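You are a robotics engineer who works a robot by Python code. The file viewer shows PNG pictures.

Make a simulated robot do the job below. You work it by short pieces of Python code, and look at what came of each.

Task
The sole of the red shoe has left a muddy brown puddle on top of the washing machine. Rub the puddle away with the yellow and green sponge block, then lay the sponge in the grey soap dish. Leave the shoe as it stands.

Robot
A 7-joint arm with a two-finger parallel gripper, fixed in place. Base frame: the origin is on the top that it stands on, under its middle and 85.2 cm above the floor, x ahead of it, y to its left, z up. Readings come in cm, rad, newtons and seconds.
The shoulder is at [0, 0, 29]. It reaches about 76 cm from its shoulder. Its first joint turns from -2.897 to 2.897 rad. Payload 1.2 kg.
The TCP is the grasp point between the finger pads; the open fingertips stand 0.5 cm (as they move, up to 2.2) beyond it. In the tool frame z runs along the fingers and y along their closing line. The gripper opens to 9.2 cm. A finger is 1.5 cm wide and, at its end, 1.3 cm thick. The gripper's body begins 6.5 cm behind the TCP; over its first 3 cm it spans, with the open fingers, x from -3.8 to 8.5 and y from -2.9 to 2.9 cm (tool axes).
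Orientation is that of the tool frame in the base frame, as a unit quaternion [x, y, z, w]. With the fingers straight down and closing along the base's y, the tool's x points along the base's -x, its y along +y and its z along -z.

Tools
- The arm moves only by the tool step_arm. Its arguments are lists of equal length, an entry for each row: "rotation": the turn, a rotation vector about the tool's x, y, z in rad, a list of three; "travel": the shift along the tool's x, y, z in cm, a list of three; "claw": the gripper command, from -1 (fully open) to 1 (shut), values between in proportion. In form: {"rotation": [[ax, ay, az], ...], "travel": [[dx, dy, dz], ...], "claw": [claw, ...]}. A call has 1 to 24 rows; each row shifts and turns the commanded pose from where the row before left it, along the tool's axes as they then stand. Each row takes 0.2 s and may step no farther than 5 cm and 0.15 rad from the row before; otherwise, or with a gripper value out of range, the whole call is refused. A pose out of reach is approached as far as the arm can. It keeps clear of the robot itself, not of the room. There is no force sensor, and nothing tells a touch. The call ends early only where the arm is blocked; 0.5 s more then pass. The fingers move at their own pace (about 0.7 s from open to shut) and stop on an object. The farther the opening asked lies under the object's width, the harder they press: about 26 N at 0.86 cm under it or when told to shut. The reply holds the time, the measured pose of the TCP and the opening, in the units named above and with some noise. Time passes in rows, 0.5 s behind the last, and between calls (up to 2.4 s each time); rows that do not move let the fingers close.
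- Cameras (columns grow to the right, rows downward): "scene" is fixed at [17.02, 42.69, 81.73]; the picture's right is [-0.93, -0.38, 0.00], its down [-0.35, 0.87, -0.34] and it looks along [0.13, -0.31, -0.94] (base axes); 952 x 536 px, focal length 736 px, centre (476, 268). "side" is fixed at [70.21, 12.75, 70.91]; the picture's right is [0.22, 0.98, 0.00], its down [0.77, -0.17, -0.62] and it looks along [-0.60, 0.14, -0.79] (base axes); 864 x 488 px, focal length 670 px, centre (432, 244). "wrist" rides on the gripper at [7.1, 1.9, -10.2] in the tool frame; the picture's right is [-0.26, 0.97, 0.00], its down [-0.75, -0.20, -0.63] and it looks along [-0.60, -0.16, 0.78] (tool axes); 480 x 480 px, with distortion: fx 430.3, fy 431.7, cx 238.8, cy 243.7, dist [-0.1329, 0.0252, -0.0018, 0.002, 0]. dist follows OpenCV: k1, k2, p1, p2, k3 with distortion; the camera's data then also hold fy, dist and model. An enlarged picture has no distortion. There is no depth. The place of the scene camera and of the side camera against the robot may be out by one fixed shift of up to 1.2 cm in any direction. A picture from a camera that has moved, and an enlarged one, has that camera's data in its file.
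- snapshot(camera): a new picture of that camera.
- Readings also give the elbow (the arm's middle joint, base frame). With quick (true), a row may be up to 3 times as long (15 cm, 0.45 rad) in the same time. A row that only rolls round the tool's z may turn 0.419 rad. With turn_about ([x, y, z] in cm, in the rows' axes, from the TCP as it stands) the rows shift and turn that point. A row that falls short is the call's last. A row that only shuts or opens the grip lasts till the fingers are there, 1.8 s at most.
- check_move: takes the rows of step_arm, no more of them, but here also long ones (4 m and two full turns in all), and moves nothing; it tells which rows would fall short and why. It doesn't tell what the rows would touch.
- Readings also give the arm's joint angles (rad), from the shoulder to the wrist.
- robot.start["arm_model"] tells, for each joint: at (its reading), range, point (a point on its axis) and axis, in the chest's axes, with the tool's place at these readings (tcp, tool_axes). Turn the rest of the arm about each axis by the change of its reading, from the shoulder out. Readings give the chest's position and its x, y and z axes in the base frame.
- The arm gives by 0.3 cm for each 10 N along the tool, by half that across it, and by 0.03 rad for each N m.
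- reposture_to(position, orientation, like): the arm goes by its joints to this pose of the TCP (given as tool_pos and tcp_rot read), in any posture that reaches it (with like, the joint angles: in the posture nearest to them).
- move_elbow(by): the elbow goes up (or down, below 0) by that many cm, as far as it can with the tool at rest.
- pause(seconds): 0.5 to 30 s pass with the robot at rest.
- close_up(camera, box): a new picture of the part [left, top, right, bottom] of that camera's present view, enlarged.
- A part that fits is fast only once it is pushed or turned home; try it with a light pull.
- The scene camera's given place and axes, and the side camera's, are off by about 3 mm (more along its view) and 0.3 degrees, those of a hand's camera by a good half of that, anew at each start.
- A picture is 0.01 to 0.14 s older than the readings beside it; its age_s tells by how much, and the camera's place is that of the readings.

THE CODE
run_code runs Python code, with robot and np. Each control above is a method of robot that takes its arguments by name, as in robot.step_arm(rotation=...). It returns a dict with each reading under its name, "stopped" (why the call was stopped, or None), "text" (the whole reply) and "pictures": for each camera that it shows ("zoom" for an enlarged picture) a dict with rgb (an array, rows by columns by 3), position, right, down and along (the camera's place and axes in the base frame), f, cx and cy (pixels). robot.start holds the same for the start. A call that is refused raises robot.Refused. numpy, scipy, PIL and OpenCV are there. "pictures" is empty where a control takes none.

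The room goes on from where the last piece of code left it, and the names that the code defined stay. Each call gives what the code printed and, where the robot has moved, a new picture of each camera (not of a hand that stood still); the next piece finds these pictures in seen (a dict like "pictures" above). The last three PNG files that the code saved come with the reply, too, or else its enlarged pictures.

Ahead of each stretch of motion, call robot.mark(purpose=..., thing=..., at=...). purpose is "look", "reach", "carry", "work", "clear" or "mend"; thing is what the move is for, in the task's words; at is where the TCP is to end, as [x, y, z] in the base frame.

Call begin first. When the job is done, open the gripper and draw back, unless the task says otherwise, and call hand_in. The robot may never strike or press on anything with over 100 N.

Request:
begin()

```text
The code runs in /workdir/runs/start0.
time: 0.0
tool_pos: [37.33, 7.38, 20.81]
tcp_rot: [0.0, 1.0, 0.0, 0.0]
opening: 9.22
joint angles: [-0.188, 0.419, 0.007, 1.794, 0.005, 0.927, 0.19]
elbow: [14.41, 2.75, 54.13]
chest position: [-0.01, 0.02, 28.91]
chest axes: [[1.0, 0.0002, 0.0], [-0.0002, 1.0, 0.0], [0.0, 0.0, 1.0]]
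at 0 s; pictures: scene, wrist, side
```

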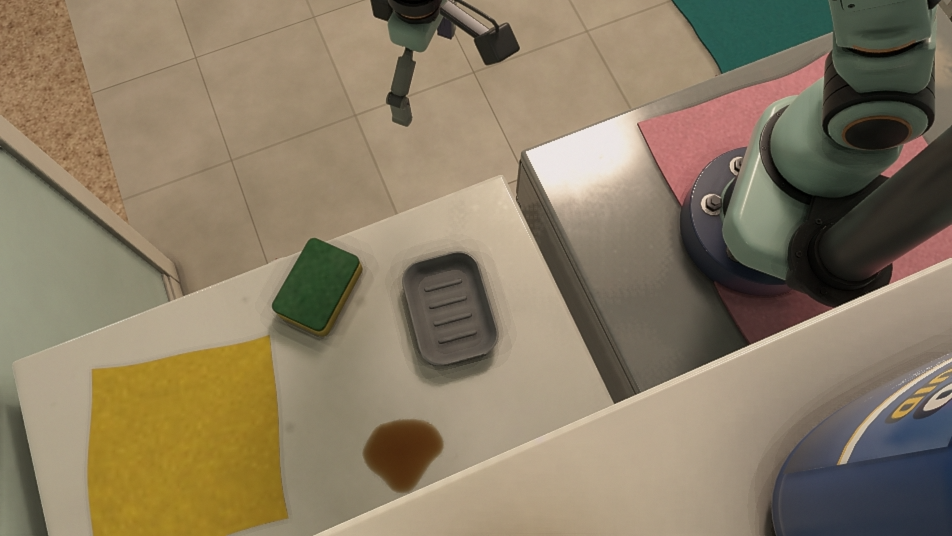

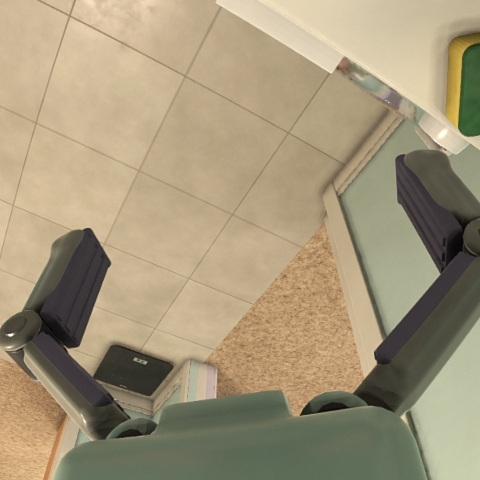

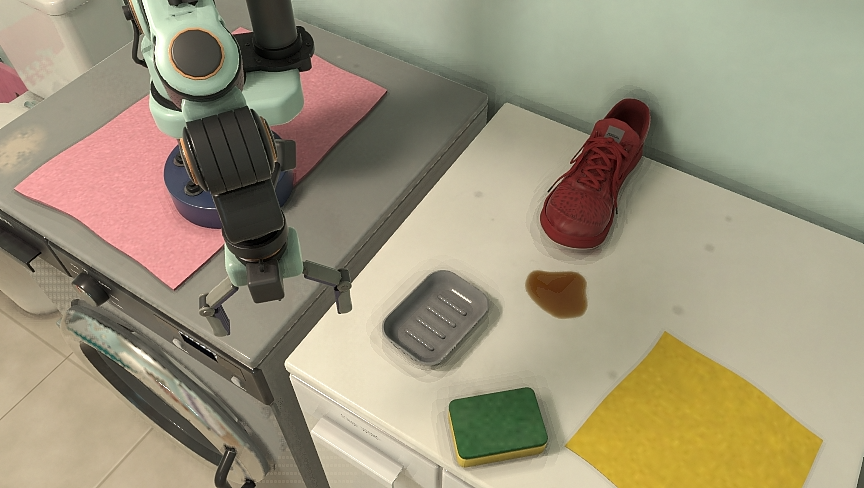

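```python
st=robot.start
print(st.keys())
for k,v in st.items():
    if k!='pictures': print(k,v)
for k,p in st['pictures'].items():
    print(k,{a:(b if a!='rgb' else b.shape) for a,b in p.items()})
from PIL import Image
z1=robot.close_up(camera='side',box=[420,360,580,488])
z2=robot.close_up(camera='scene',box=[250,220,390,350])
z3=robot.close_up(camera='side',box=[370,200,650,380])
print(z1['text'])
```

```text
dict_keys(['stopped', 'text', 'time', 'tool_pos', 'tcp_rot', 'opening', 'joint angles', 'elbow', 'chest position', 'chest axes', 'pictures', 'arm_model'])
stopped None
text time: 0.0
tool_pos: [37.33, 7.38, 20.81]
tcp_rot: [0.0, 1.0, 0.0, 0.0]
opening: 9.22
joint angles: [-0.188, 0.419, 0.007, 1.794, 0.005, 0.927, 0.19]
elbow: [14.41, 2.75, 54.13]
chest position: [-0.01, 0.02, 28.91]
chest axes: [[1.0, 0.0002, 0.0], [-0.0002, 1.0, 0.0], [0.0, 0.0, 1.0]]
time 0.0
tool_pos [37.33, 7.38, 20.81]
tcp_rot [0.0, 1.0, 0.0, 0.0]
opening 9.22
joint angles [-0.188, 0.419, 0.007, 1.794, 0.005, 0.927, 0.19]
elbow [14.41, 2.75, 54.13]
chest position [-0.01, 0.02, 28.91]
chest axes [[1.0, 0.0002, 0.0], [-0.0002, 1.0, 0.0], [0.0, 0.0, 1.0]]
arm_model {'at': [-0.18832, 0.41975, 0.00698, 1.79455, 0.00471, 0.92729, 0.19076], 'range': [[-2.86234, 2.86234], [-1.46608, 2.05949], [-2.56563, 2.56563], [0.03491, 2.56563], [-1.46608, 1.46608], [-2.00713, 2.00713], [-3.00197, 3.00197]], 'point': [[0.0, 0.0, -10.0], [0.0, 0.0, 0.0], [3.48, 0.66, 7.95], [14.3, 2.75, 25.26], [33.01, 6.47, 14.7], [37.25, 7.29, 11.46], [37.25, 7.29, 4.46]], 'axis': [[0.0, 0.0, -1.0], [-0.1873, 0.9823, 0.0], [0.4003, 0.0763, 0.9132], [-0.1935, 0.9811, 0.0028], [-0.5891, -0.1139, -0.8], [-0.1898, 0.9818, 0.0], [0.0, 0.0, -1.0]], 'slides': [False, False, False, False, False, False, False], 'tcp': [37.25, 7.29,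 -8.14], 'tool_axes': [[-1.0, -0.0001, 0.0], [-0.0001, 1.0, 0.0], [0.0, 0.0, -1.0]]}
scene {'position': array([17.02, 42.69, 81.73]), 'right': array([-0.9264, -0.3766,  0.    ]), 'down': array([-0.3547,  0.8723, -0.3365]), 'along': array([ 0.1267, -0.3117, -0.9417]), 'f': 736.3, 'cx': 476.0, 'cy': 268.0, 'age_s': 0.048, 'rgb': (536, 952, 3)}
wrist {'position': array([30.14,  9.24, 31.07]), 'right': array([ 0.2606,  0.9655, -0.0013]), 'down': array([ 0.753 , -0.2024,  0.6261]), 'along': array([ 0.6042, -0.164 , -0.7798]), 'f': 430.3, 'cx': 238.8, 'cy': 243.7, 'fy': 431.7, 'dist': array([-0.1329,  0.0252, -0.0018,  0.002 ,  0.    ]), 'model': 'radial', 'age_s': 0.033, 'rgb': (480, 480, 3)}
side {'position': array([70.21, 12.75, 70.91]), 'right': array([0.2207, 0.9753, 0.    ]), 'down': array([ 0.7689, -0.174 , -0.6152]), 'along': array([-0.6   ,  0.1358, -0.7884]), 'f': 670.4, 'cx': 432.0, 'cy': 244.0, 'age_s': 0.029, 'rgb': (488, 864, 3)}
3.81 times; it has an f, cx and cy of its own
at 0 s; pictures: 002_zoom.png, 003_zoom.png, 004_zoom.png
```

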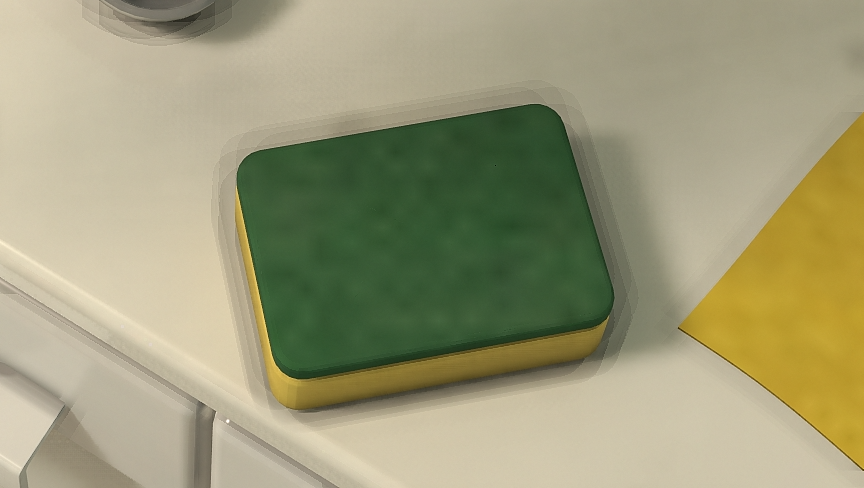

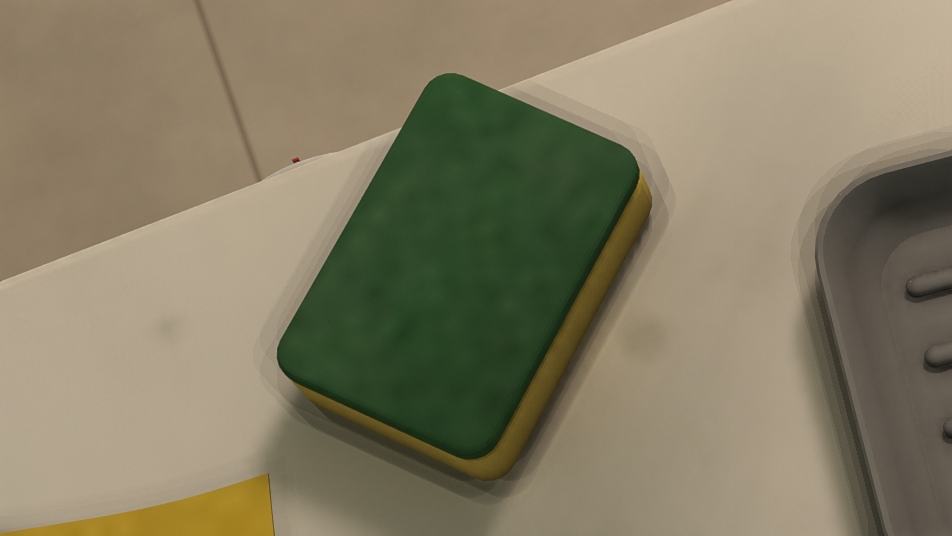

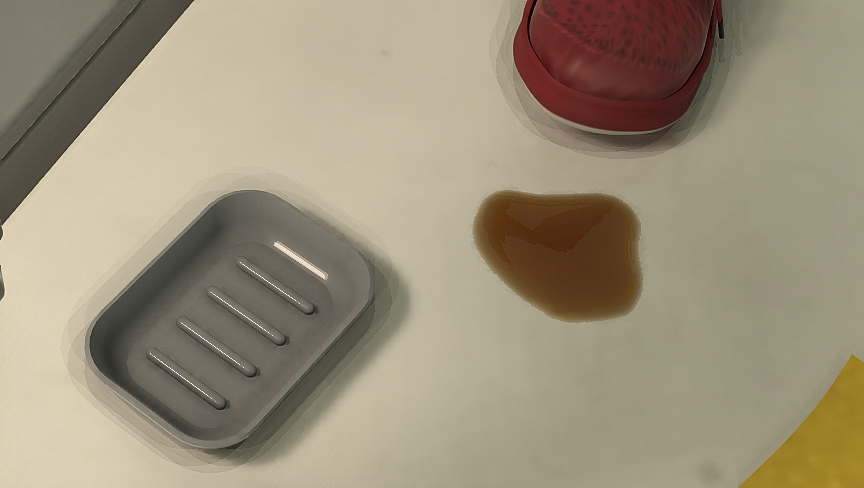

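```python
import cv2
from scipy.spatial.transform import Rotation as Rot
P0=st['pictures']
def ray(p,u,v):
    if 'dist' in p and p.get('dist') is not None and np.any(p['dist']):
        K=np.array([[p['f'],0,p['cx']],[0,p.get('fy',p['f']),p['cy']],[0,0,1]])
        x,y=cv2.undistortPoints(np.array([[[u,v]]],float),K,np.array(p['dist']))[0,0]
    else:
        x=(u-p['cx'])/p['f'];y=(v-p['cy'])/p.get('fy',p['f'])
    d=np.array(p['along'])+x*np.array(p['right'])+y*np.array(p['down'])
    return np.array(p['position'],float),d/np.linalg.norm(d)
def onz(p,u,v,z):
    o,d=ray(p,u,v);return o+d*(z-o[2])/d[2]
def tri(*obs):
    A=np.zeros((3,3));b=np.zeros(3);R=[]
    for p,u,v in obs:
        o,d=ray(p,u,v);M=np.eye(3)-np.outer(d,d);A+=M;b+=M@o;R.append((o,M))
    x=np.linalg.solve(A,b)
    return x.round(2),[round(float(np.linalg.norm(M@(x-o))),2) for o,M in R]
def proj(p,X):
    d=np.array(X,float)-p['position'];z=d@p['along'];x=d@p['right']/z;y=d@p['down']/z
    if 'dist' in p and p.get('dist') is not None and np.any(p['dist']):
        k1,k2,p1,p2,k3=p['dist'];r=x*x+y*y;f=1+k1*r+k2*r*r+k3*r**3
        x,y=x*f+2*p1*x*y+p2*(r+2*x*x),y*f+p1*(r+2*y*y)+2*p2*x*y
    return np.array([p['cx']+p['f']*x,p['cy']+p.get('fy',p['f'])*y])
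Z1=z1['pictures']['zoom'];Z2=z2['pictures']['zoom'];Z3=z3['pictures']['zoom']
sc=P0['scene'];sd=P0['side']
print('cloth corner',tri((Z1,678,328),(Z2,269,474)))
print('cloth corner2',tri((sd,665,331),(sc,288,518)))
print('washer corner',tri((sd,286,364),(sc,502,176)))
print('dryer corner',tri((sd,254,366),(sc,524,152)))
print('pink corner',tri((sd,174,289),(sc,638,123)))
print('sponge')
for a,b in [((245,157),(633,155)),((555,109),(485,456)),((607,312),(281,364)),((282,366),(443,76))]:
    print(tri((Z1,*a),(Z2,*b)))
z4=robot.close_up(camera='scene',box=[340,240,540,500]);Z4=z4['pictures']['zoom']
z5=robot.close_up(camera='side',box=[500,80,700,290]);Z5=z5['pictures']['zoom']
```

```text
cloth corner (array([46.66, 32.38,  0.73]), [0.31, 0.31])
cloth corner2 (array([35.82, 49.11,  0.63]), [0.26, 0.26])
washer corner (array([29.74,  3.84,  0.19]), [0.49, 0.49])
dryer corner (array([28.61, -0.24, -0.4 ]), [0.82, 0.82])
pink corner (array([16.54, -8.88,  1.11]), [0.53, 0.53])
sponge
(array([40.39, 21.19,  4.12]), [0.39, 0.39])
(array([40.63, 30.25,  3.48]), [0.43, 0.43])
(array([46.75, 29.89,  3.5 ]), [0.28, 0.28])
(array([46.33, 20.87,  3.76]), [0.29, 0.29])
at 0 s; pictures: 005_zoom.png, 006_zoom.png
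```

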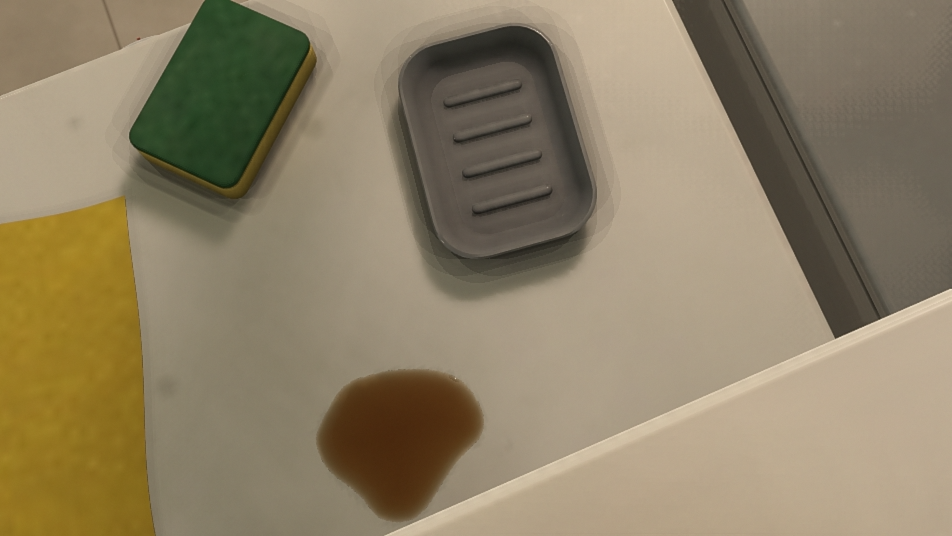

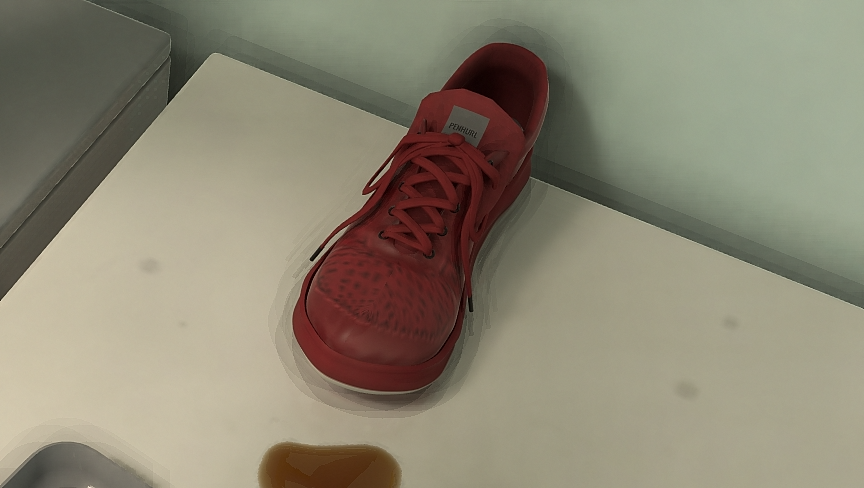

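```python
def ortho(p,z,x0=0,x1=70,y0=0,y1=70,s=12):
    # image: right = +x , up = +y
    xs=np.arange(x0,x1,1/s);ys=np.arange(y1,y0,-1/s)
    X,Y=np.meshgrid(xs,ys);D=np.stack([X,Y,np.full_like(X,z)],-1)-p['position']
    zz=D@p['along'];x=D@p['right']/zz;y=D@p['down']/zz
    if p.get('dist') is not None and np.any(p['dist']):
        k1,k2,p1,p2,k3=p['dist'];r=x*x+y*y;f=1+k1*r+k2*r*r+k3*r**3
        x,y=np.where(r<1,x*f+2*p1*x*y+p2*(r+2*x*x),9),y*f+p1*(r+2*y*y)+2*p2*x*y
    u=p['cx']+p['f']*x;v=p['cy']+p.get('fy',p['f'])*y
    im=cv2.remap(np.ascontiguousarray(p['rgb']),u.astype('f4'),v.astype('f4'),cv2.INTER_LINEAR)
    return im
def grid(im,x0=0,x1=70,y0=0,y1=70,s=12,step=5):
    im=im.copy()
    for x in range(int(np.ceil(x0/step))*step,int(x1),step):
        cv2.line(im,(int((x-x0)*s),0),(int((x-x0)*s),im.shape[0]),(0,0,255),1);cv2.putText(im,str(x),(int((x-x0)*s)+2,12),0,.4,(255,0,0),1)
    for y in range(int(np.ceil(y0/step))*step,int(y1),step):
        cv2.line(im,(0,int((y1-y)*s)),(im.shape[1],int((y1-y)*s)),(0,0,255),1);cv2.putText(im,str(y),(2,int((y1-y)*s)-2),0,.4,(255,0,0),1)
    return im
a=grid(ortho(sc,0.4,-10,70,-5,75,10),-10,70,-5,75,10);b=grid(ortho(sd,0.4,-10,70,-5,75,10),-10,70,-5,75,10)
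Image.fromarray(np.hstack([a,b])).save('o.png')
g1=robot.close_up(camera='side',box=[180,220,380,350])['pictures']['zoom']
g2=robot.close_up(camera='scene',box=[340,0,540,140])['pictures']['zoom']
for g,n in((g1,'g1'),(g2,'g2')):
    im=g['rgb'].copy()
    for sy in(-1,1):
        for dx in (-.75,.75):
            for dz in (-.5,):
                u,v=proj(g,[37.33+dx,7.38+sy*4.61,20.81+dz]);cv2.circle(im,(int(u),int(v)),2,(255,0,0),-1)
    Image.fromarray(im).save(n+'.png')
```

```text
at 0 s; pictures: o.png, g1.png, g2.png
```

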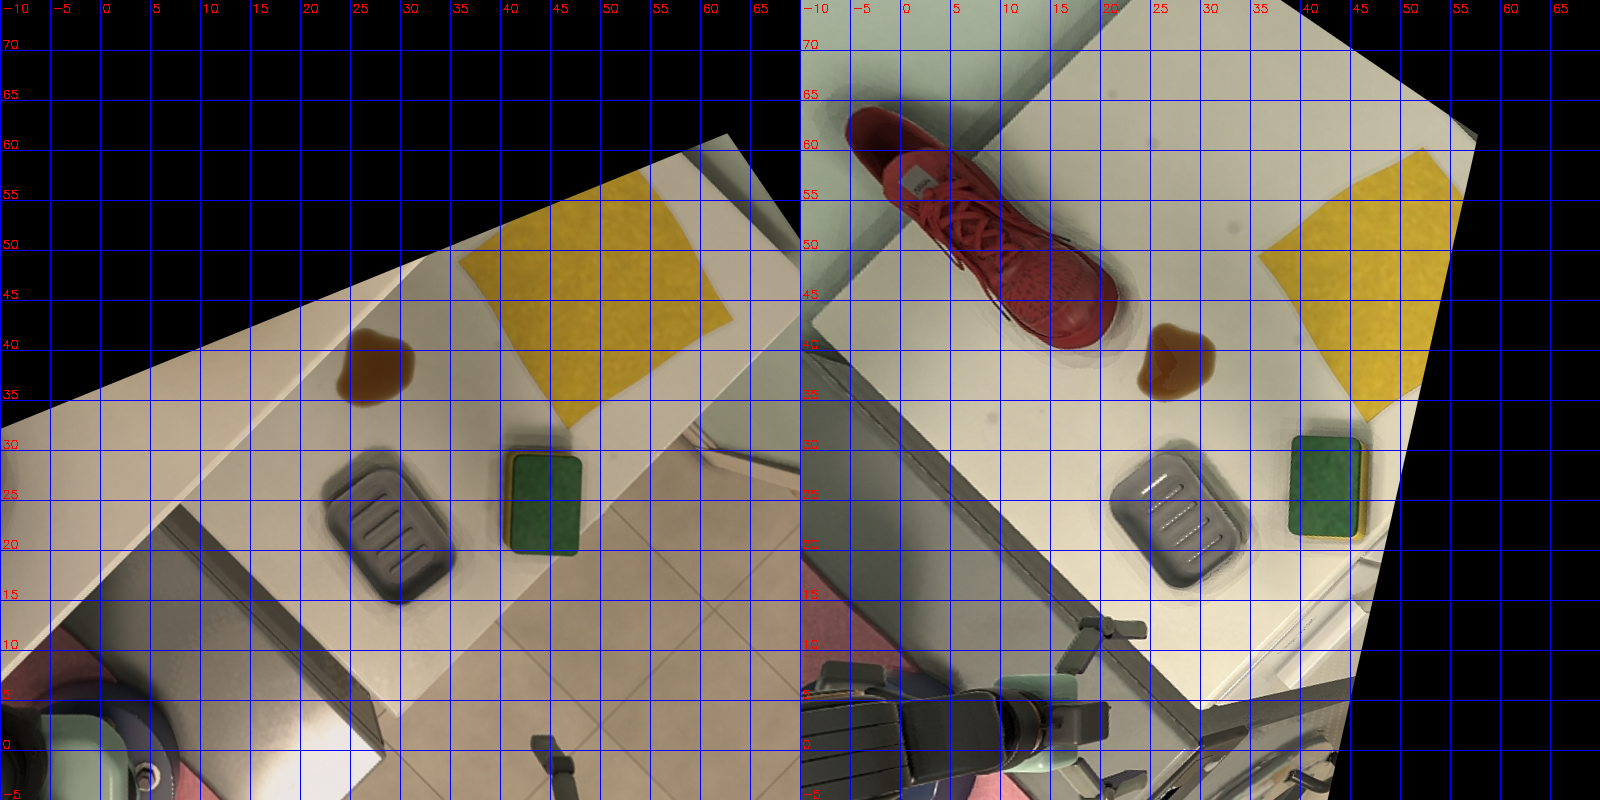

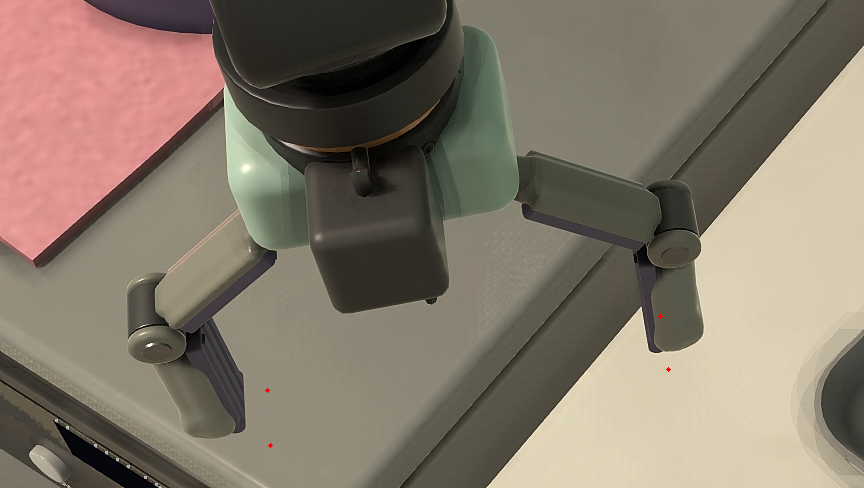

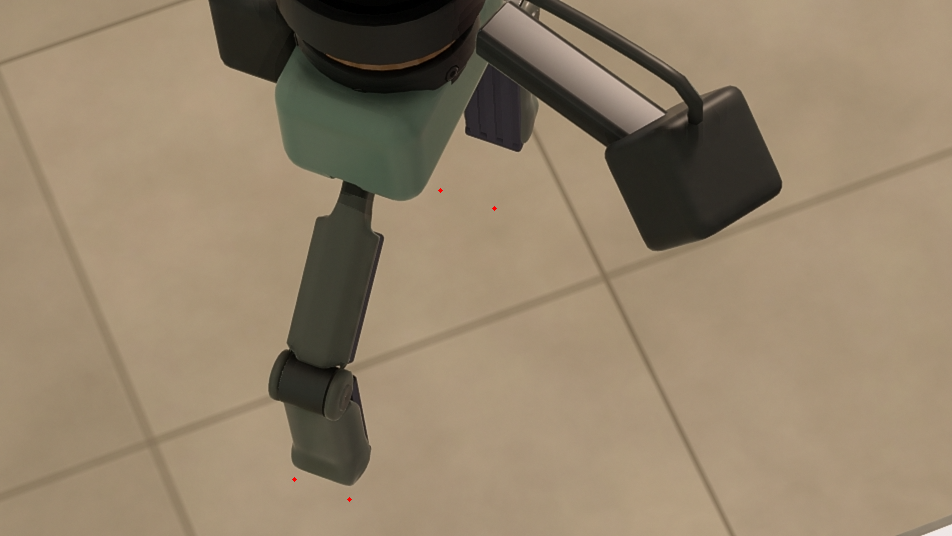

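```python
print('y- finger x+ corner',tri((g1,241,432),(g2,466,134)),'expected',[38.08,2.77,20.31])
print('y- finger x- corner',tri((g1,243,376),(g2,521,151)),'expected',[36.58,2.77,20.31])
w1=robot.close_up(camera='wrist',box=[300,0,480,180])['pictures']['zoom']
b1=robot.close_up(camera='scene',box=[620,100,800,240])['pictures']['zoom']
b2=robot.close_up(camera='side',box=[130,130,310,300])['pictures']['zoom']
print(proj(sc,[0,0,29]),proj(sd,[0,0,29]),proj(sc,[0,0,0]),proj(sd,[0,0,0]))
```

```text
y- finger x+ corner (array([37.93,  1.98, 21.25]), [0.38, 0.38]) expected [38.08, 2.77, 20.31]
y- finger x- corner (array([36.42,  2.04, 21.3 ]), [0.45, 0.45]) expected [36.58, 2.77, 20.31]
[861.60445909 105.03856465] [177.02349736   6.80206562] [742.09510945 237.08784692] [237.56016536 187.31787139]
at 0 s; pictures: 009_zoom.png, 010_zoom.png, 011_zoom.png
```

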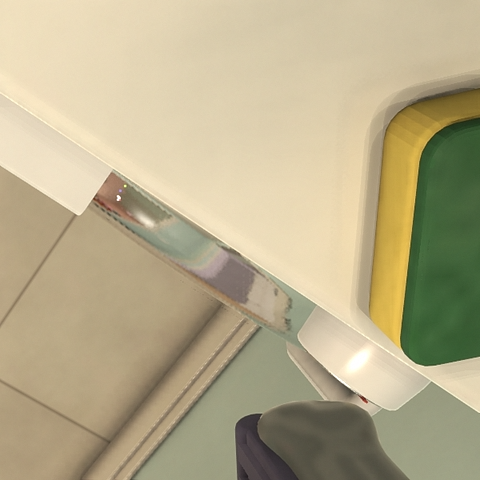

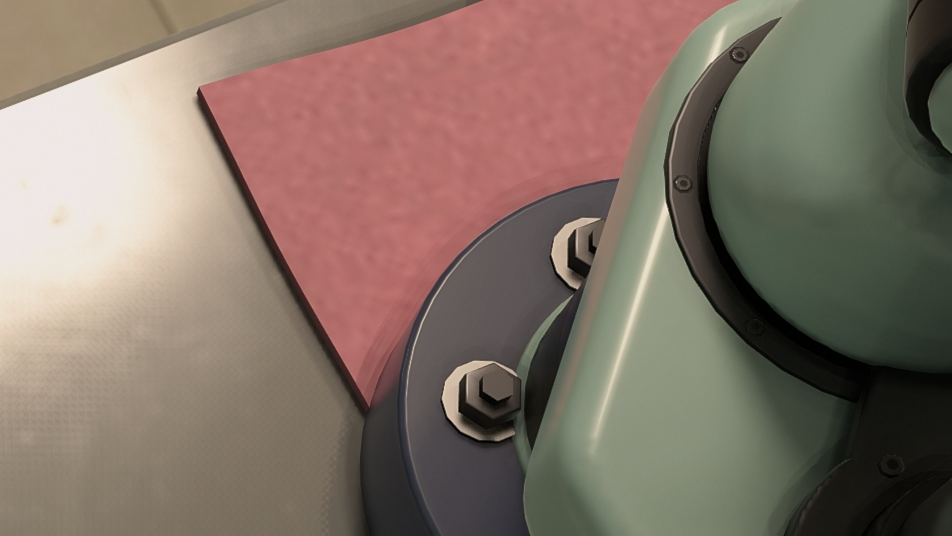

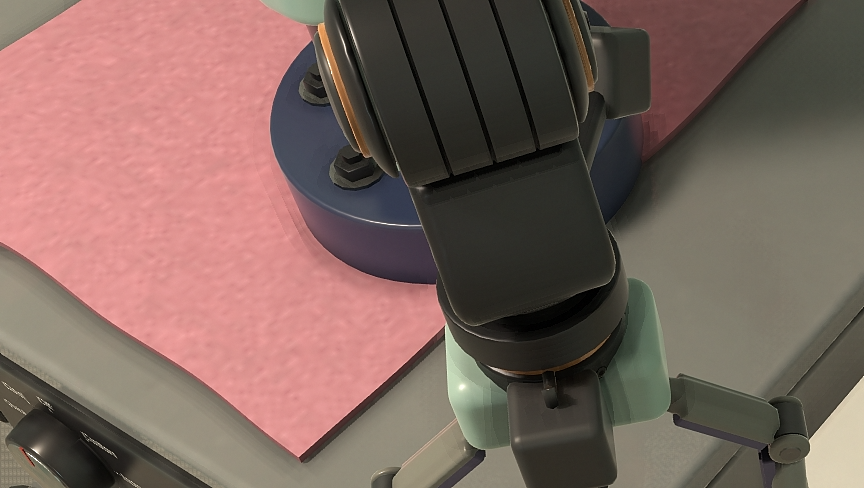

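```python
SH=np.array([0.1,0.6,-0.7])
def Ry(yaw):  # tool straight down, tool x along azimuth yaw (deg)
    a=np.radians(yaw);x=np.array([np.cos(a),np.sin(a),0]);z=np.array([0,0,-1.]);return np.stack([x,np.cross(z,x),z],1)
cmd={'p':np.array([37.33,7.38,20.81]),'R':Ry(180)}
def rows(way):
    p,R=cmd['p'].copy(),cmd['R'].copy();rot=[];tr=[];cl=[]
    for q,Q,c in way:
        q=np.array(q,float);Q=Ry(Q) if np.isscalar(Q) else Q
        tr.append((R.T@(q-p)).round(4).tolist());rot.append(Rot.from_matrix(R.T@Q).as_rotvec().round(5).tolist());cl.append(float(c));p,R=q,Q
    return dict(rotation=rot,travel=tr,claw=cl),p,R
def yaw_of(r):
    M=Rot.from_quat(r['tcp_rot']).as_matrix();return round(np.degrees(np.arctan2(M[1,0],M[0,0]))%360,1),M[:,2].round(3)
def go(way):
    a,p,R=rows(way);r=robot.step_arm(**a);cmd['p'],cmd['R']=p,R
    print(r['text']);print('cmd',p.round(2),'yaw',yaw_of(r),'stopped',r['stopped']);return r
def ease(n):
    t=np.arange(1,n+1)/n;return 0.5*t+0.5*(3*t*t-2*t**3)
def wcam(p,yaw):
    W=P0['wrist'];R0=Ry(180);R=Ry(yaw);T=R@R0.T
    d=dict(W);d['position']=np.array(p)+T@(W['position']-np.array([37.33,7.38,20.81]))
    for k in('right','down','along'):d[k]=T@W[k]
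    return d
hov=np.array([43.2,23.6,10.5]);p0=cmd['p'].copy()
way=[(p0+(hov-p0)*s,180+88.5*s,-1) for s in ease(14)]
a,_,_=rows(way);print(np.abs(a['rotation']).max())
print(robot.check_move(**a)['text'])
for q,y,c in way[6:]: print(q.round(1),round(y),proj(wcam(q,y),[22.8,42.5,1.5]).round(),proj(wcam(q,y),[40.3,21.4,3]).round(),proj(wcam(q,y),[47,31,3]).round())
a,_,_=rows([(hov,268.5,-1),([43.6,26.1,2],268.5,-1),([28,39,4],340,-1),([28,39,2],340,-1),([28.5,23,6],307,-1)])
print(robot.check_move(**a)['text'])
```

```text
0.13735
every row is in reach
[40.3 15.5 15.7] 224 [759.  63.] [331. 134.] [381. 270.]
[40.8 16.9 14.7] 232 [724. 117.] [312. 130.] [346. 279.]
[41.3 18.3 13.8] 240 [695. 162.] [297. 122.] [314. 283.]
[41.8 19.7 13. ] 247 [669. 200.] [287. 109.] [284. 283.]
[42.2 20.9 12.2] 254 [646. 231.] [283.  94.] [259. 280.]
[42.6 22.  11.5] 260 [626. 256.] [284.  78.] [239. 275.]
[42.9 22.9 10.9] 265 [610. 276.] [289.  63.] [223. 269.]
[43.2 23.6 10.5] 268 [598. 291.] [296.  51.] [213. 263.]
every row is in reach
at 0 s; pictures: scene, wrist, side
```

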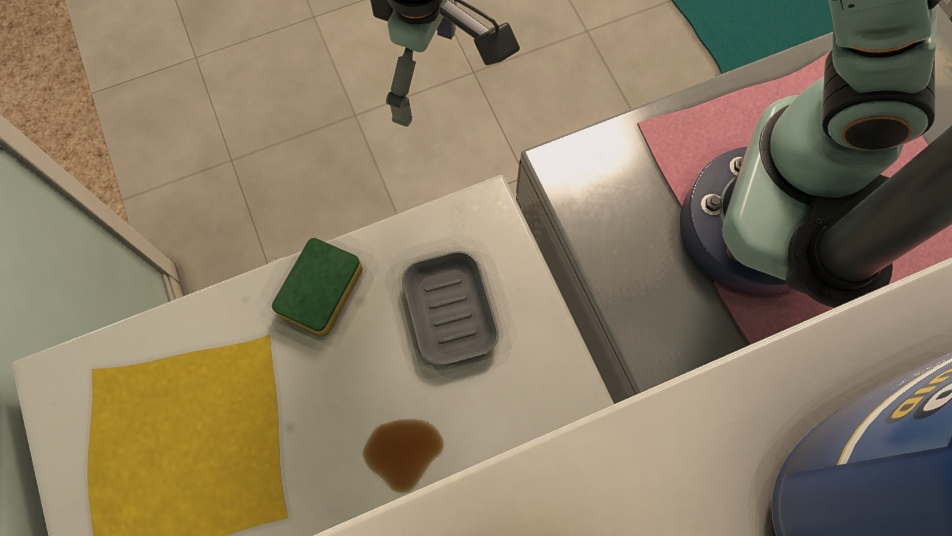

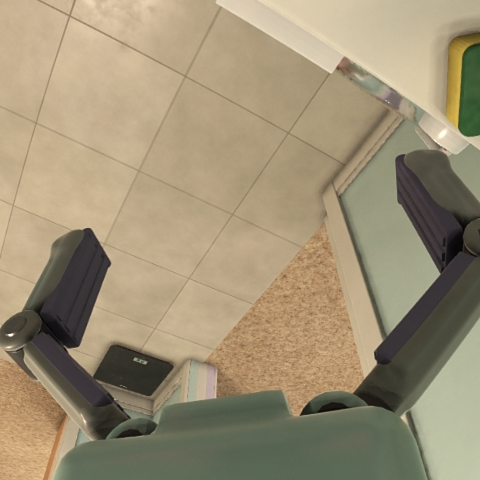

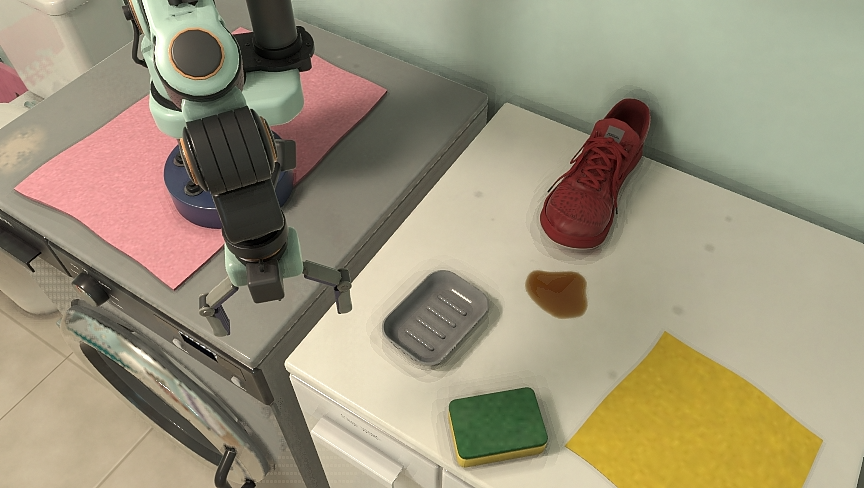

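```python
REFsd=robot.close_up(camera='side',box=[470,210,650,335])['pictures']['zoom']
REFsc=robot.close_up(camera='scene',box=[320,400,500,510])['pictures']['zoom']
robot.mark(purpose='reach',thing='yellow and green sponge block',at=hov.tolist())
r1=go(way)
```

```text
time: 3.5
tool_pos: [43.17, 23.45, 10.59]
tcp_rot: [-0.698, 0.716, 0.001, -0.001]
opening: 9.22
joint angles: [-0.555, 0.96, -0.138, 1.23, -0.197, 0.949, -0.908]
elbow: [21.73, 13.05, 43.47]
joints allow a turn about the tool's z of: [5.061, -2.967]
chest position: [-0.01, 0.02, 28.91]
chest axes: [[1.0, 0.0, 0.0], [0.0, 1.0, 0.0], [0.0, 0.0, 1.0]]
cmd [43.2 23.6 10.5] yaw (np.float64(268.5), array([-0.003,  0.   , -1.   ])) stopped None
at 4 s; pictures: scene, wrist, side, 015_zoom.png, 016_zoom.png
```

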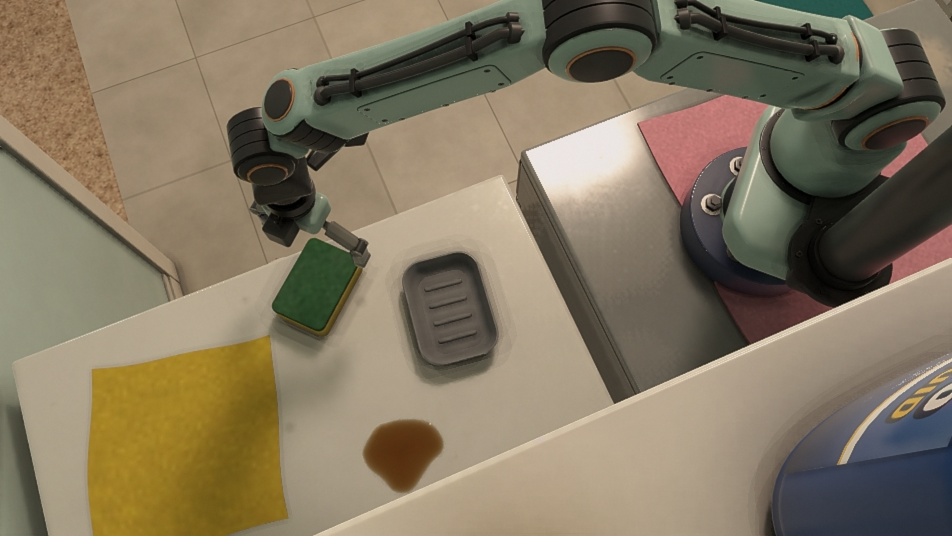

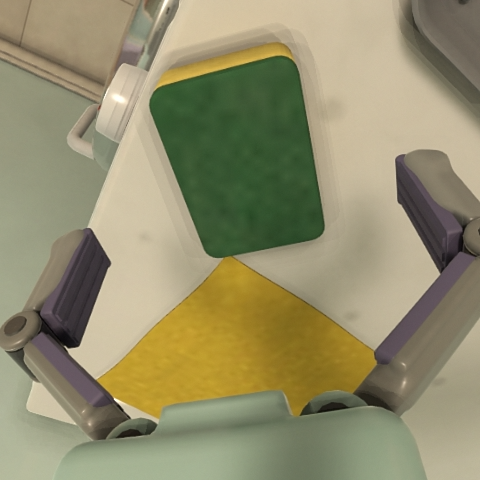

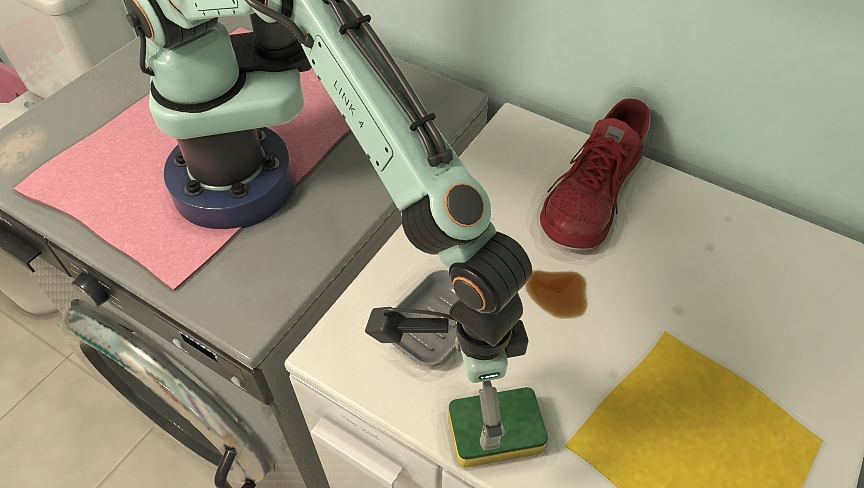

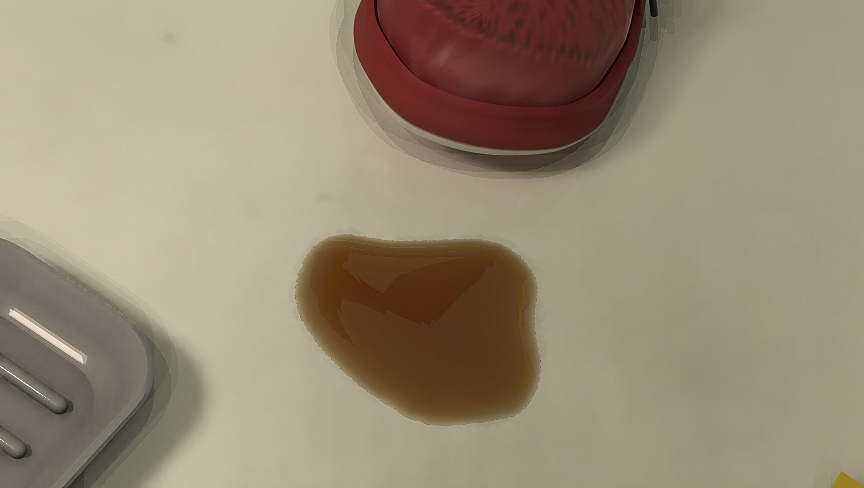

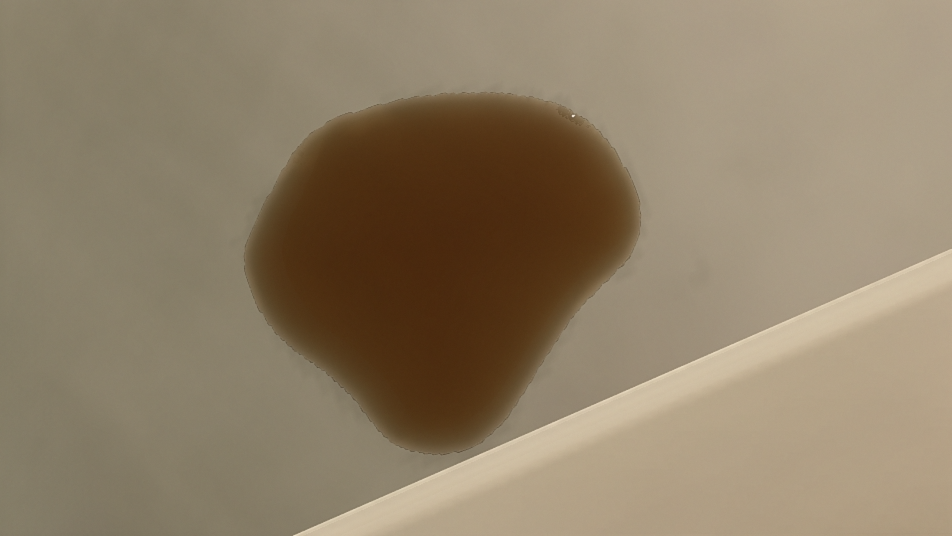

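```python
W1=r1['pictures']['wrist'] if 'wrist' in r1['pictures'] else seen['wrist']
W1=seen['wrist']
wz=robot.close_up(camera='wrist',box=[110,20,370,280])['pictures']['zoom']
def shifted(p,s):
    d=dict(p);d['position']=np.array(p['position'])+s;return d
def green(p):
    im=p['rgb'].astype(int);m=((im[...,1]>im[...,0]+12)&(im[...,1]>im[...,2]+14)&(im[...,0]<95)).astype('u1')
    m=cv2.morphologyEx(m,cv2.MORPH_OPEN,np.ones((3,3)))
    c=max(cv2.findContours(m,cv2.RETR_EXTERNAL,cv2.CHAIN_APPROX_NONE)[0],key=cv2.contourArea)[:,0].astype(float)
    return c
for z in(2.4,2.8,3.2):
  for n,p in(('wrist',wz),('side',shifted(Z1,SH)),('scene',shifted(Z2,SH))):
    c=green(p);pts=np.array([onz(p,u,v,z)[:2] for u,v in c[::2]],'f4')
    (cx,cy),(w,h),an=cv2.minAreaRect(pts);print(z,n,np.round([cx,cy,w,h,an],2))
print('cloth corner',tri((W1,230,255),(shifted(Z1,SH),678,328),(shifted(Z2,SH),269,474)))
for z in(-.4,0,.4):print(onz(W1,230,255,z).round(2),onz(shifted(Z1,SH),678,328,z).round(2),onz(shifted(Z2,SH),269,474,z).round(2))
a=grid(ortho(wz,2.8,35,53,17,35,30),35,53,17,35,30,1);b=grid(ortho(w1,2.8,35,53,17,35,30),35,53,17,35,30,1)
Image.fromarray(np.hstack([a,b])).save('o.png')
Image.fromarray(wz['rgb']).save('wz.png')
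```

```text
2.4 wrist [43.72 26.44  9.89  6.65 87.52]
2.4 side [43.64 26.52  9.6   6.69 87.57]
2.4 scene [43.69 25.74  9.66  6.67 87.66]
2.8 wrist [43.66 26.23  9.68  6.51 87.52]
2.8 side [43.8  26.45  9.54  6.65 87.57]
2.8 scene [43.55 25.83  9.61  6.64 87.66]
3.2 wrist [43.6  26.01  9.46  6.36 87.52]
3.2 side [43.95 26.37  9.48  6.61 87.57]
3.2 scene [43.41 25.92  9.57  6.6  87.66]
cloth corner (array([46.7 , 33.01,  0.09]), [0.13, 0.32, 0.31])
[46.71 33.47 -0.4 ] [46.77 33.37 -0.4 ] [46.76 32.66 -0.4 ]
[46.61 33.15  0.  ] [46.9  33.26  0.  ] [46.61 32.71  0.  ]
[46.5  32.83  0.4 ] [47.04 33.15  0.4 ] [46.47 32.77  0.4 ]
at 4 s; pictures: o.png, wz.png
```

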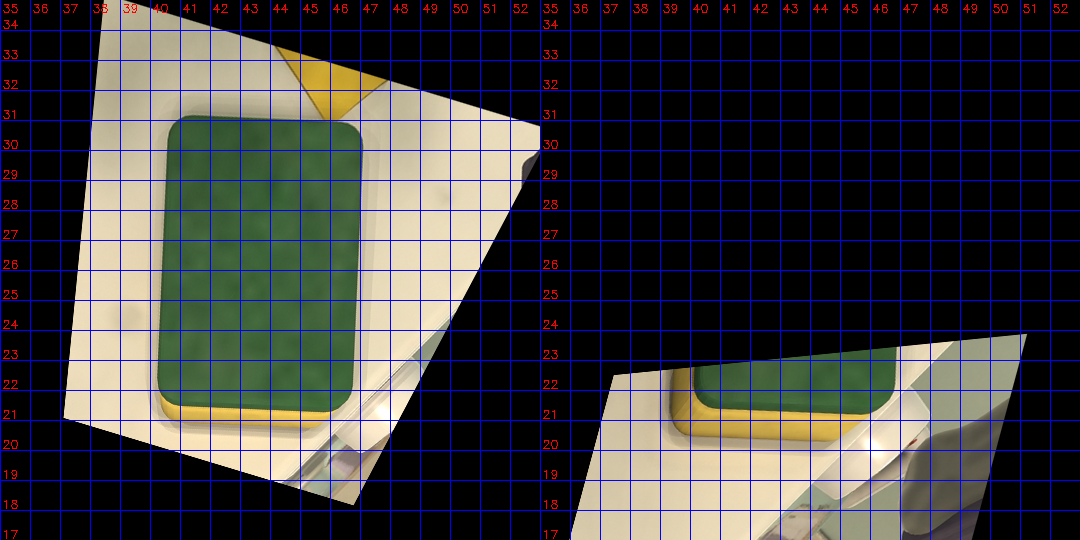

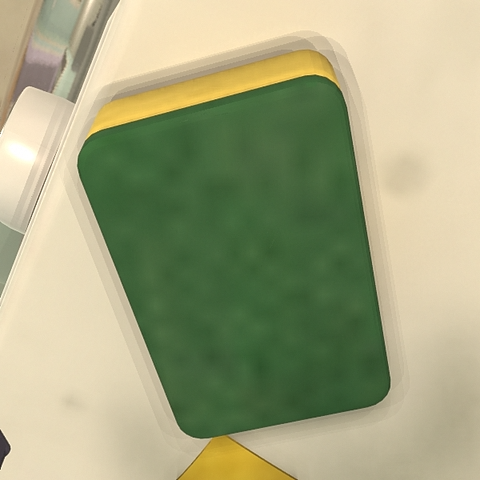

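```python
G=np.array([43.66,26.2,2.35]);p0=cmd['p'].copy()
way=[]
for s in ease(7):
    h=1-(1-s)**2
    way.append(([p0[0]+(G[0]-p0[0])*h,p0[1]+(G[1]-p0[1])*h,p0[2]+(G[2]-p0[2])*s],268.5-1.0*h,-1))
way+=[(G,267.5,-1),(G,267.5,1)]
robot.mark(purpose='reach',thing='yellow and green sponge block',at=G.tolist())
r2=go(way)
c1=robot.close_up(camera='side',box=[420,360,580,488])['pictures']['zoom']
c2=robot.close_up(camera='scene',box=[250,220,390,350])['pictures']['zoom']
```

```text
time: 8.1
tool_pos: [43.72, 26.13, 2.97]
tcp_rot: [-0.691, 0.723, 0.001, 0.003]
opening: 2.06
joint angles: [-0.576, 1.187, -0.11, 1.065, -0.161, 0.88, -0.866]
elbow: [23.9, 15.11, 37.03]
joints allow a turn about the tool's z of: [5.061, -3.142]
chest position: [-0.01, 0.02, 28.91]
chest axes: [[1.0, 0.0, 0.0002], [0.0, 1.0, 0.0001], [-0.0002, -0.0001, 1.0]]
cmd [43.66 26.2   2.35] yaw (np.float64(267.4), array([ 0.003,  0.006, -1.   ])) stopped None
at 8 s; pictures: scene, wrist, side, 021_zoom.png, 022_zoom.png
```

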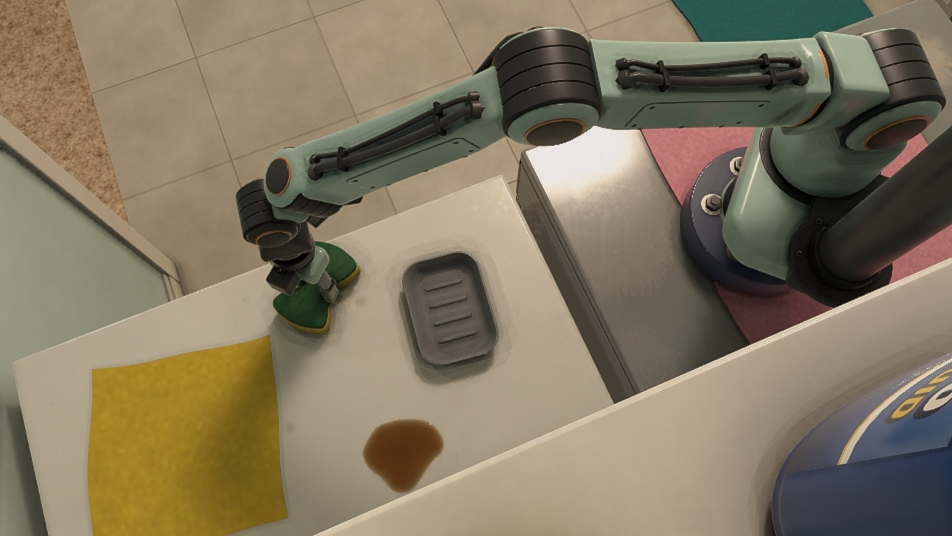

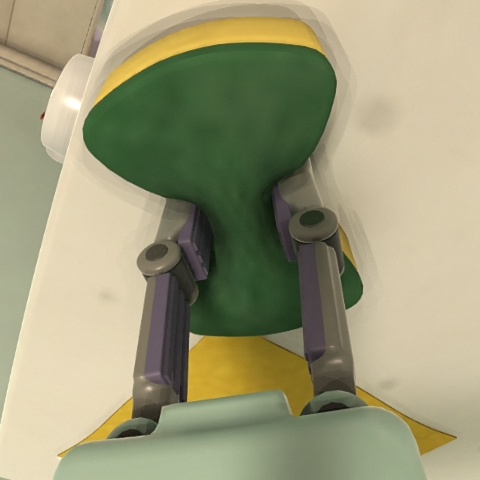

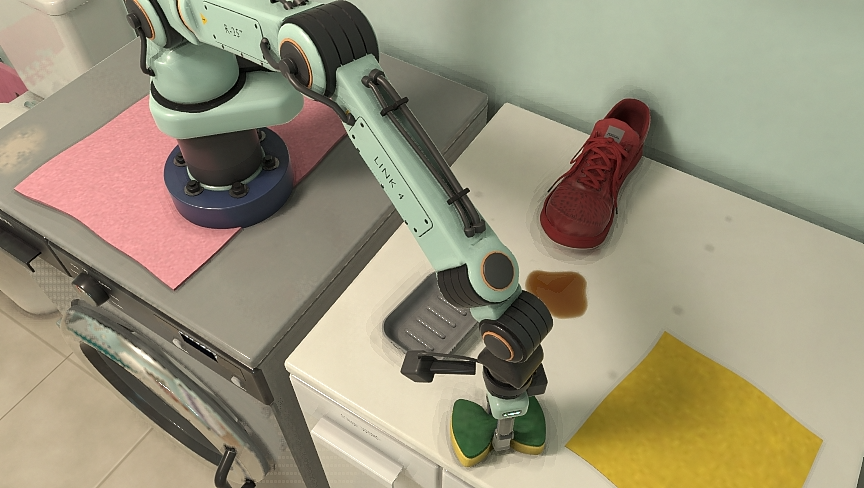

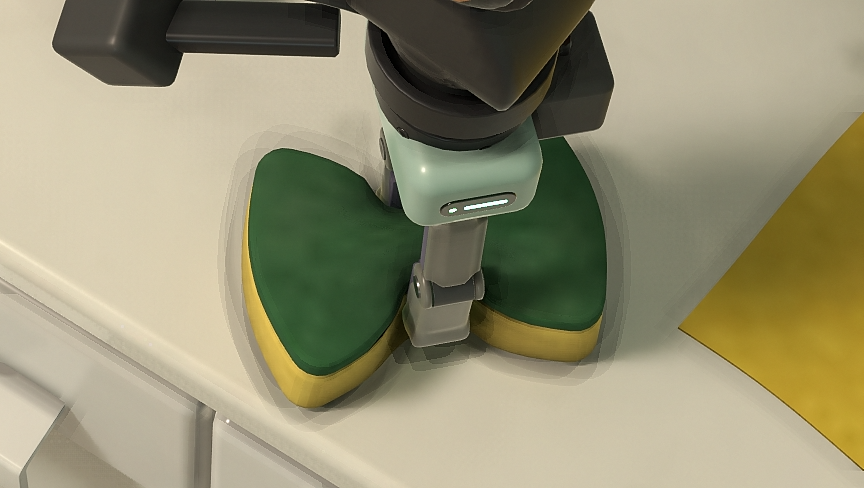

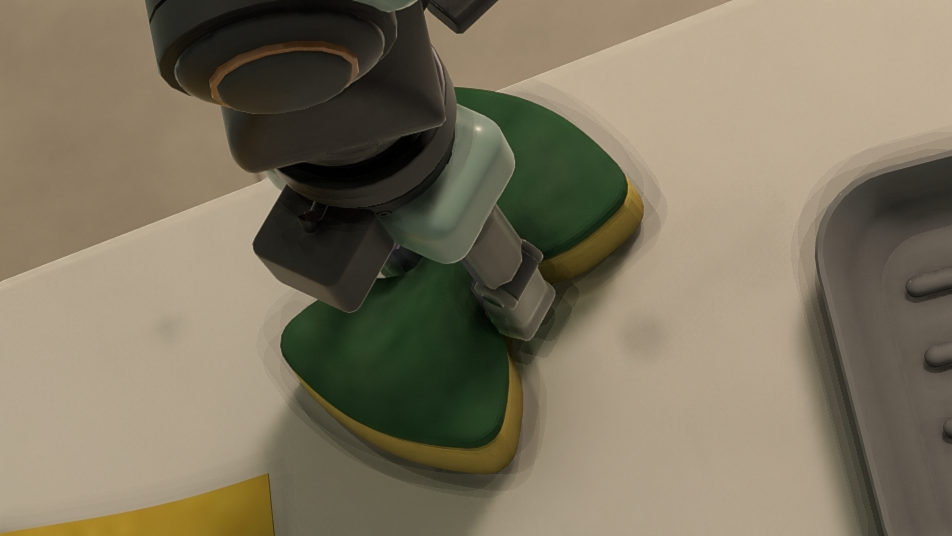

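```python
CL=0.0
robot.mark(purpose='reach',thing='yellow and green sponge block',at=G.tolist())
r3=go([(G,267.5,CL)])
c1=robot.close_up(camera='side',box=[420,360,580,488])['pictures']['zoom']
c2=robot.close_up(camera='scene',box=[250,220,390,350])['pictures']['zoom']
```

```text
time: 8.6
tool_pos: [43.48, 26.18, 2.62]
tcp_rot: [-0.69, 0.723, 0.001, 0.0]
opening: 4.77
joint angles: [-0.576, 1.194, -0.108, 1.063, -0.162, 0.881, -0.864]
elbow: [23.65, 15.14, 37.04]
joints allow a turn about the tool's z of: [5.061, -3.142]
chest position: [-0.01, 0.02, 28.91]
chest axes: [[1.0, 0.0, 0.0001], [0.0, 1.0, 0.0], [-0.0001, 0.0, 1.0]]
cmd [43.66 26.2   2.35] yaw (np.float64(267.3), array([-0.001,  0.001, -1.   ])) stopped None
at 9 s; pictures: scene, wrist, side, 025_zoom.png, 026_zoom.png
```

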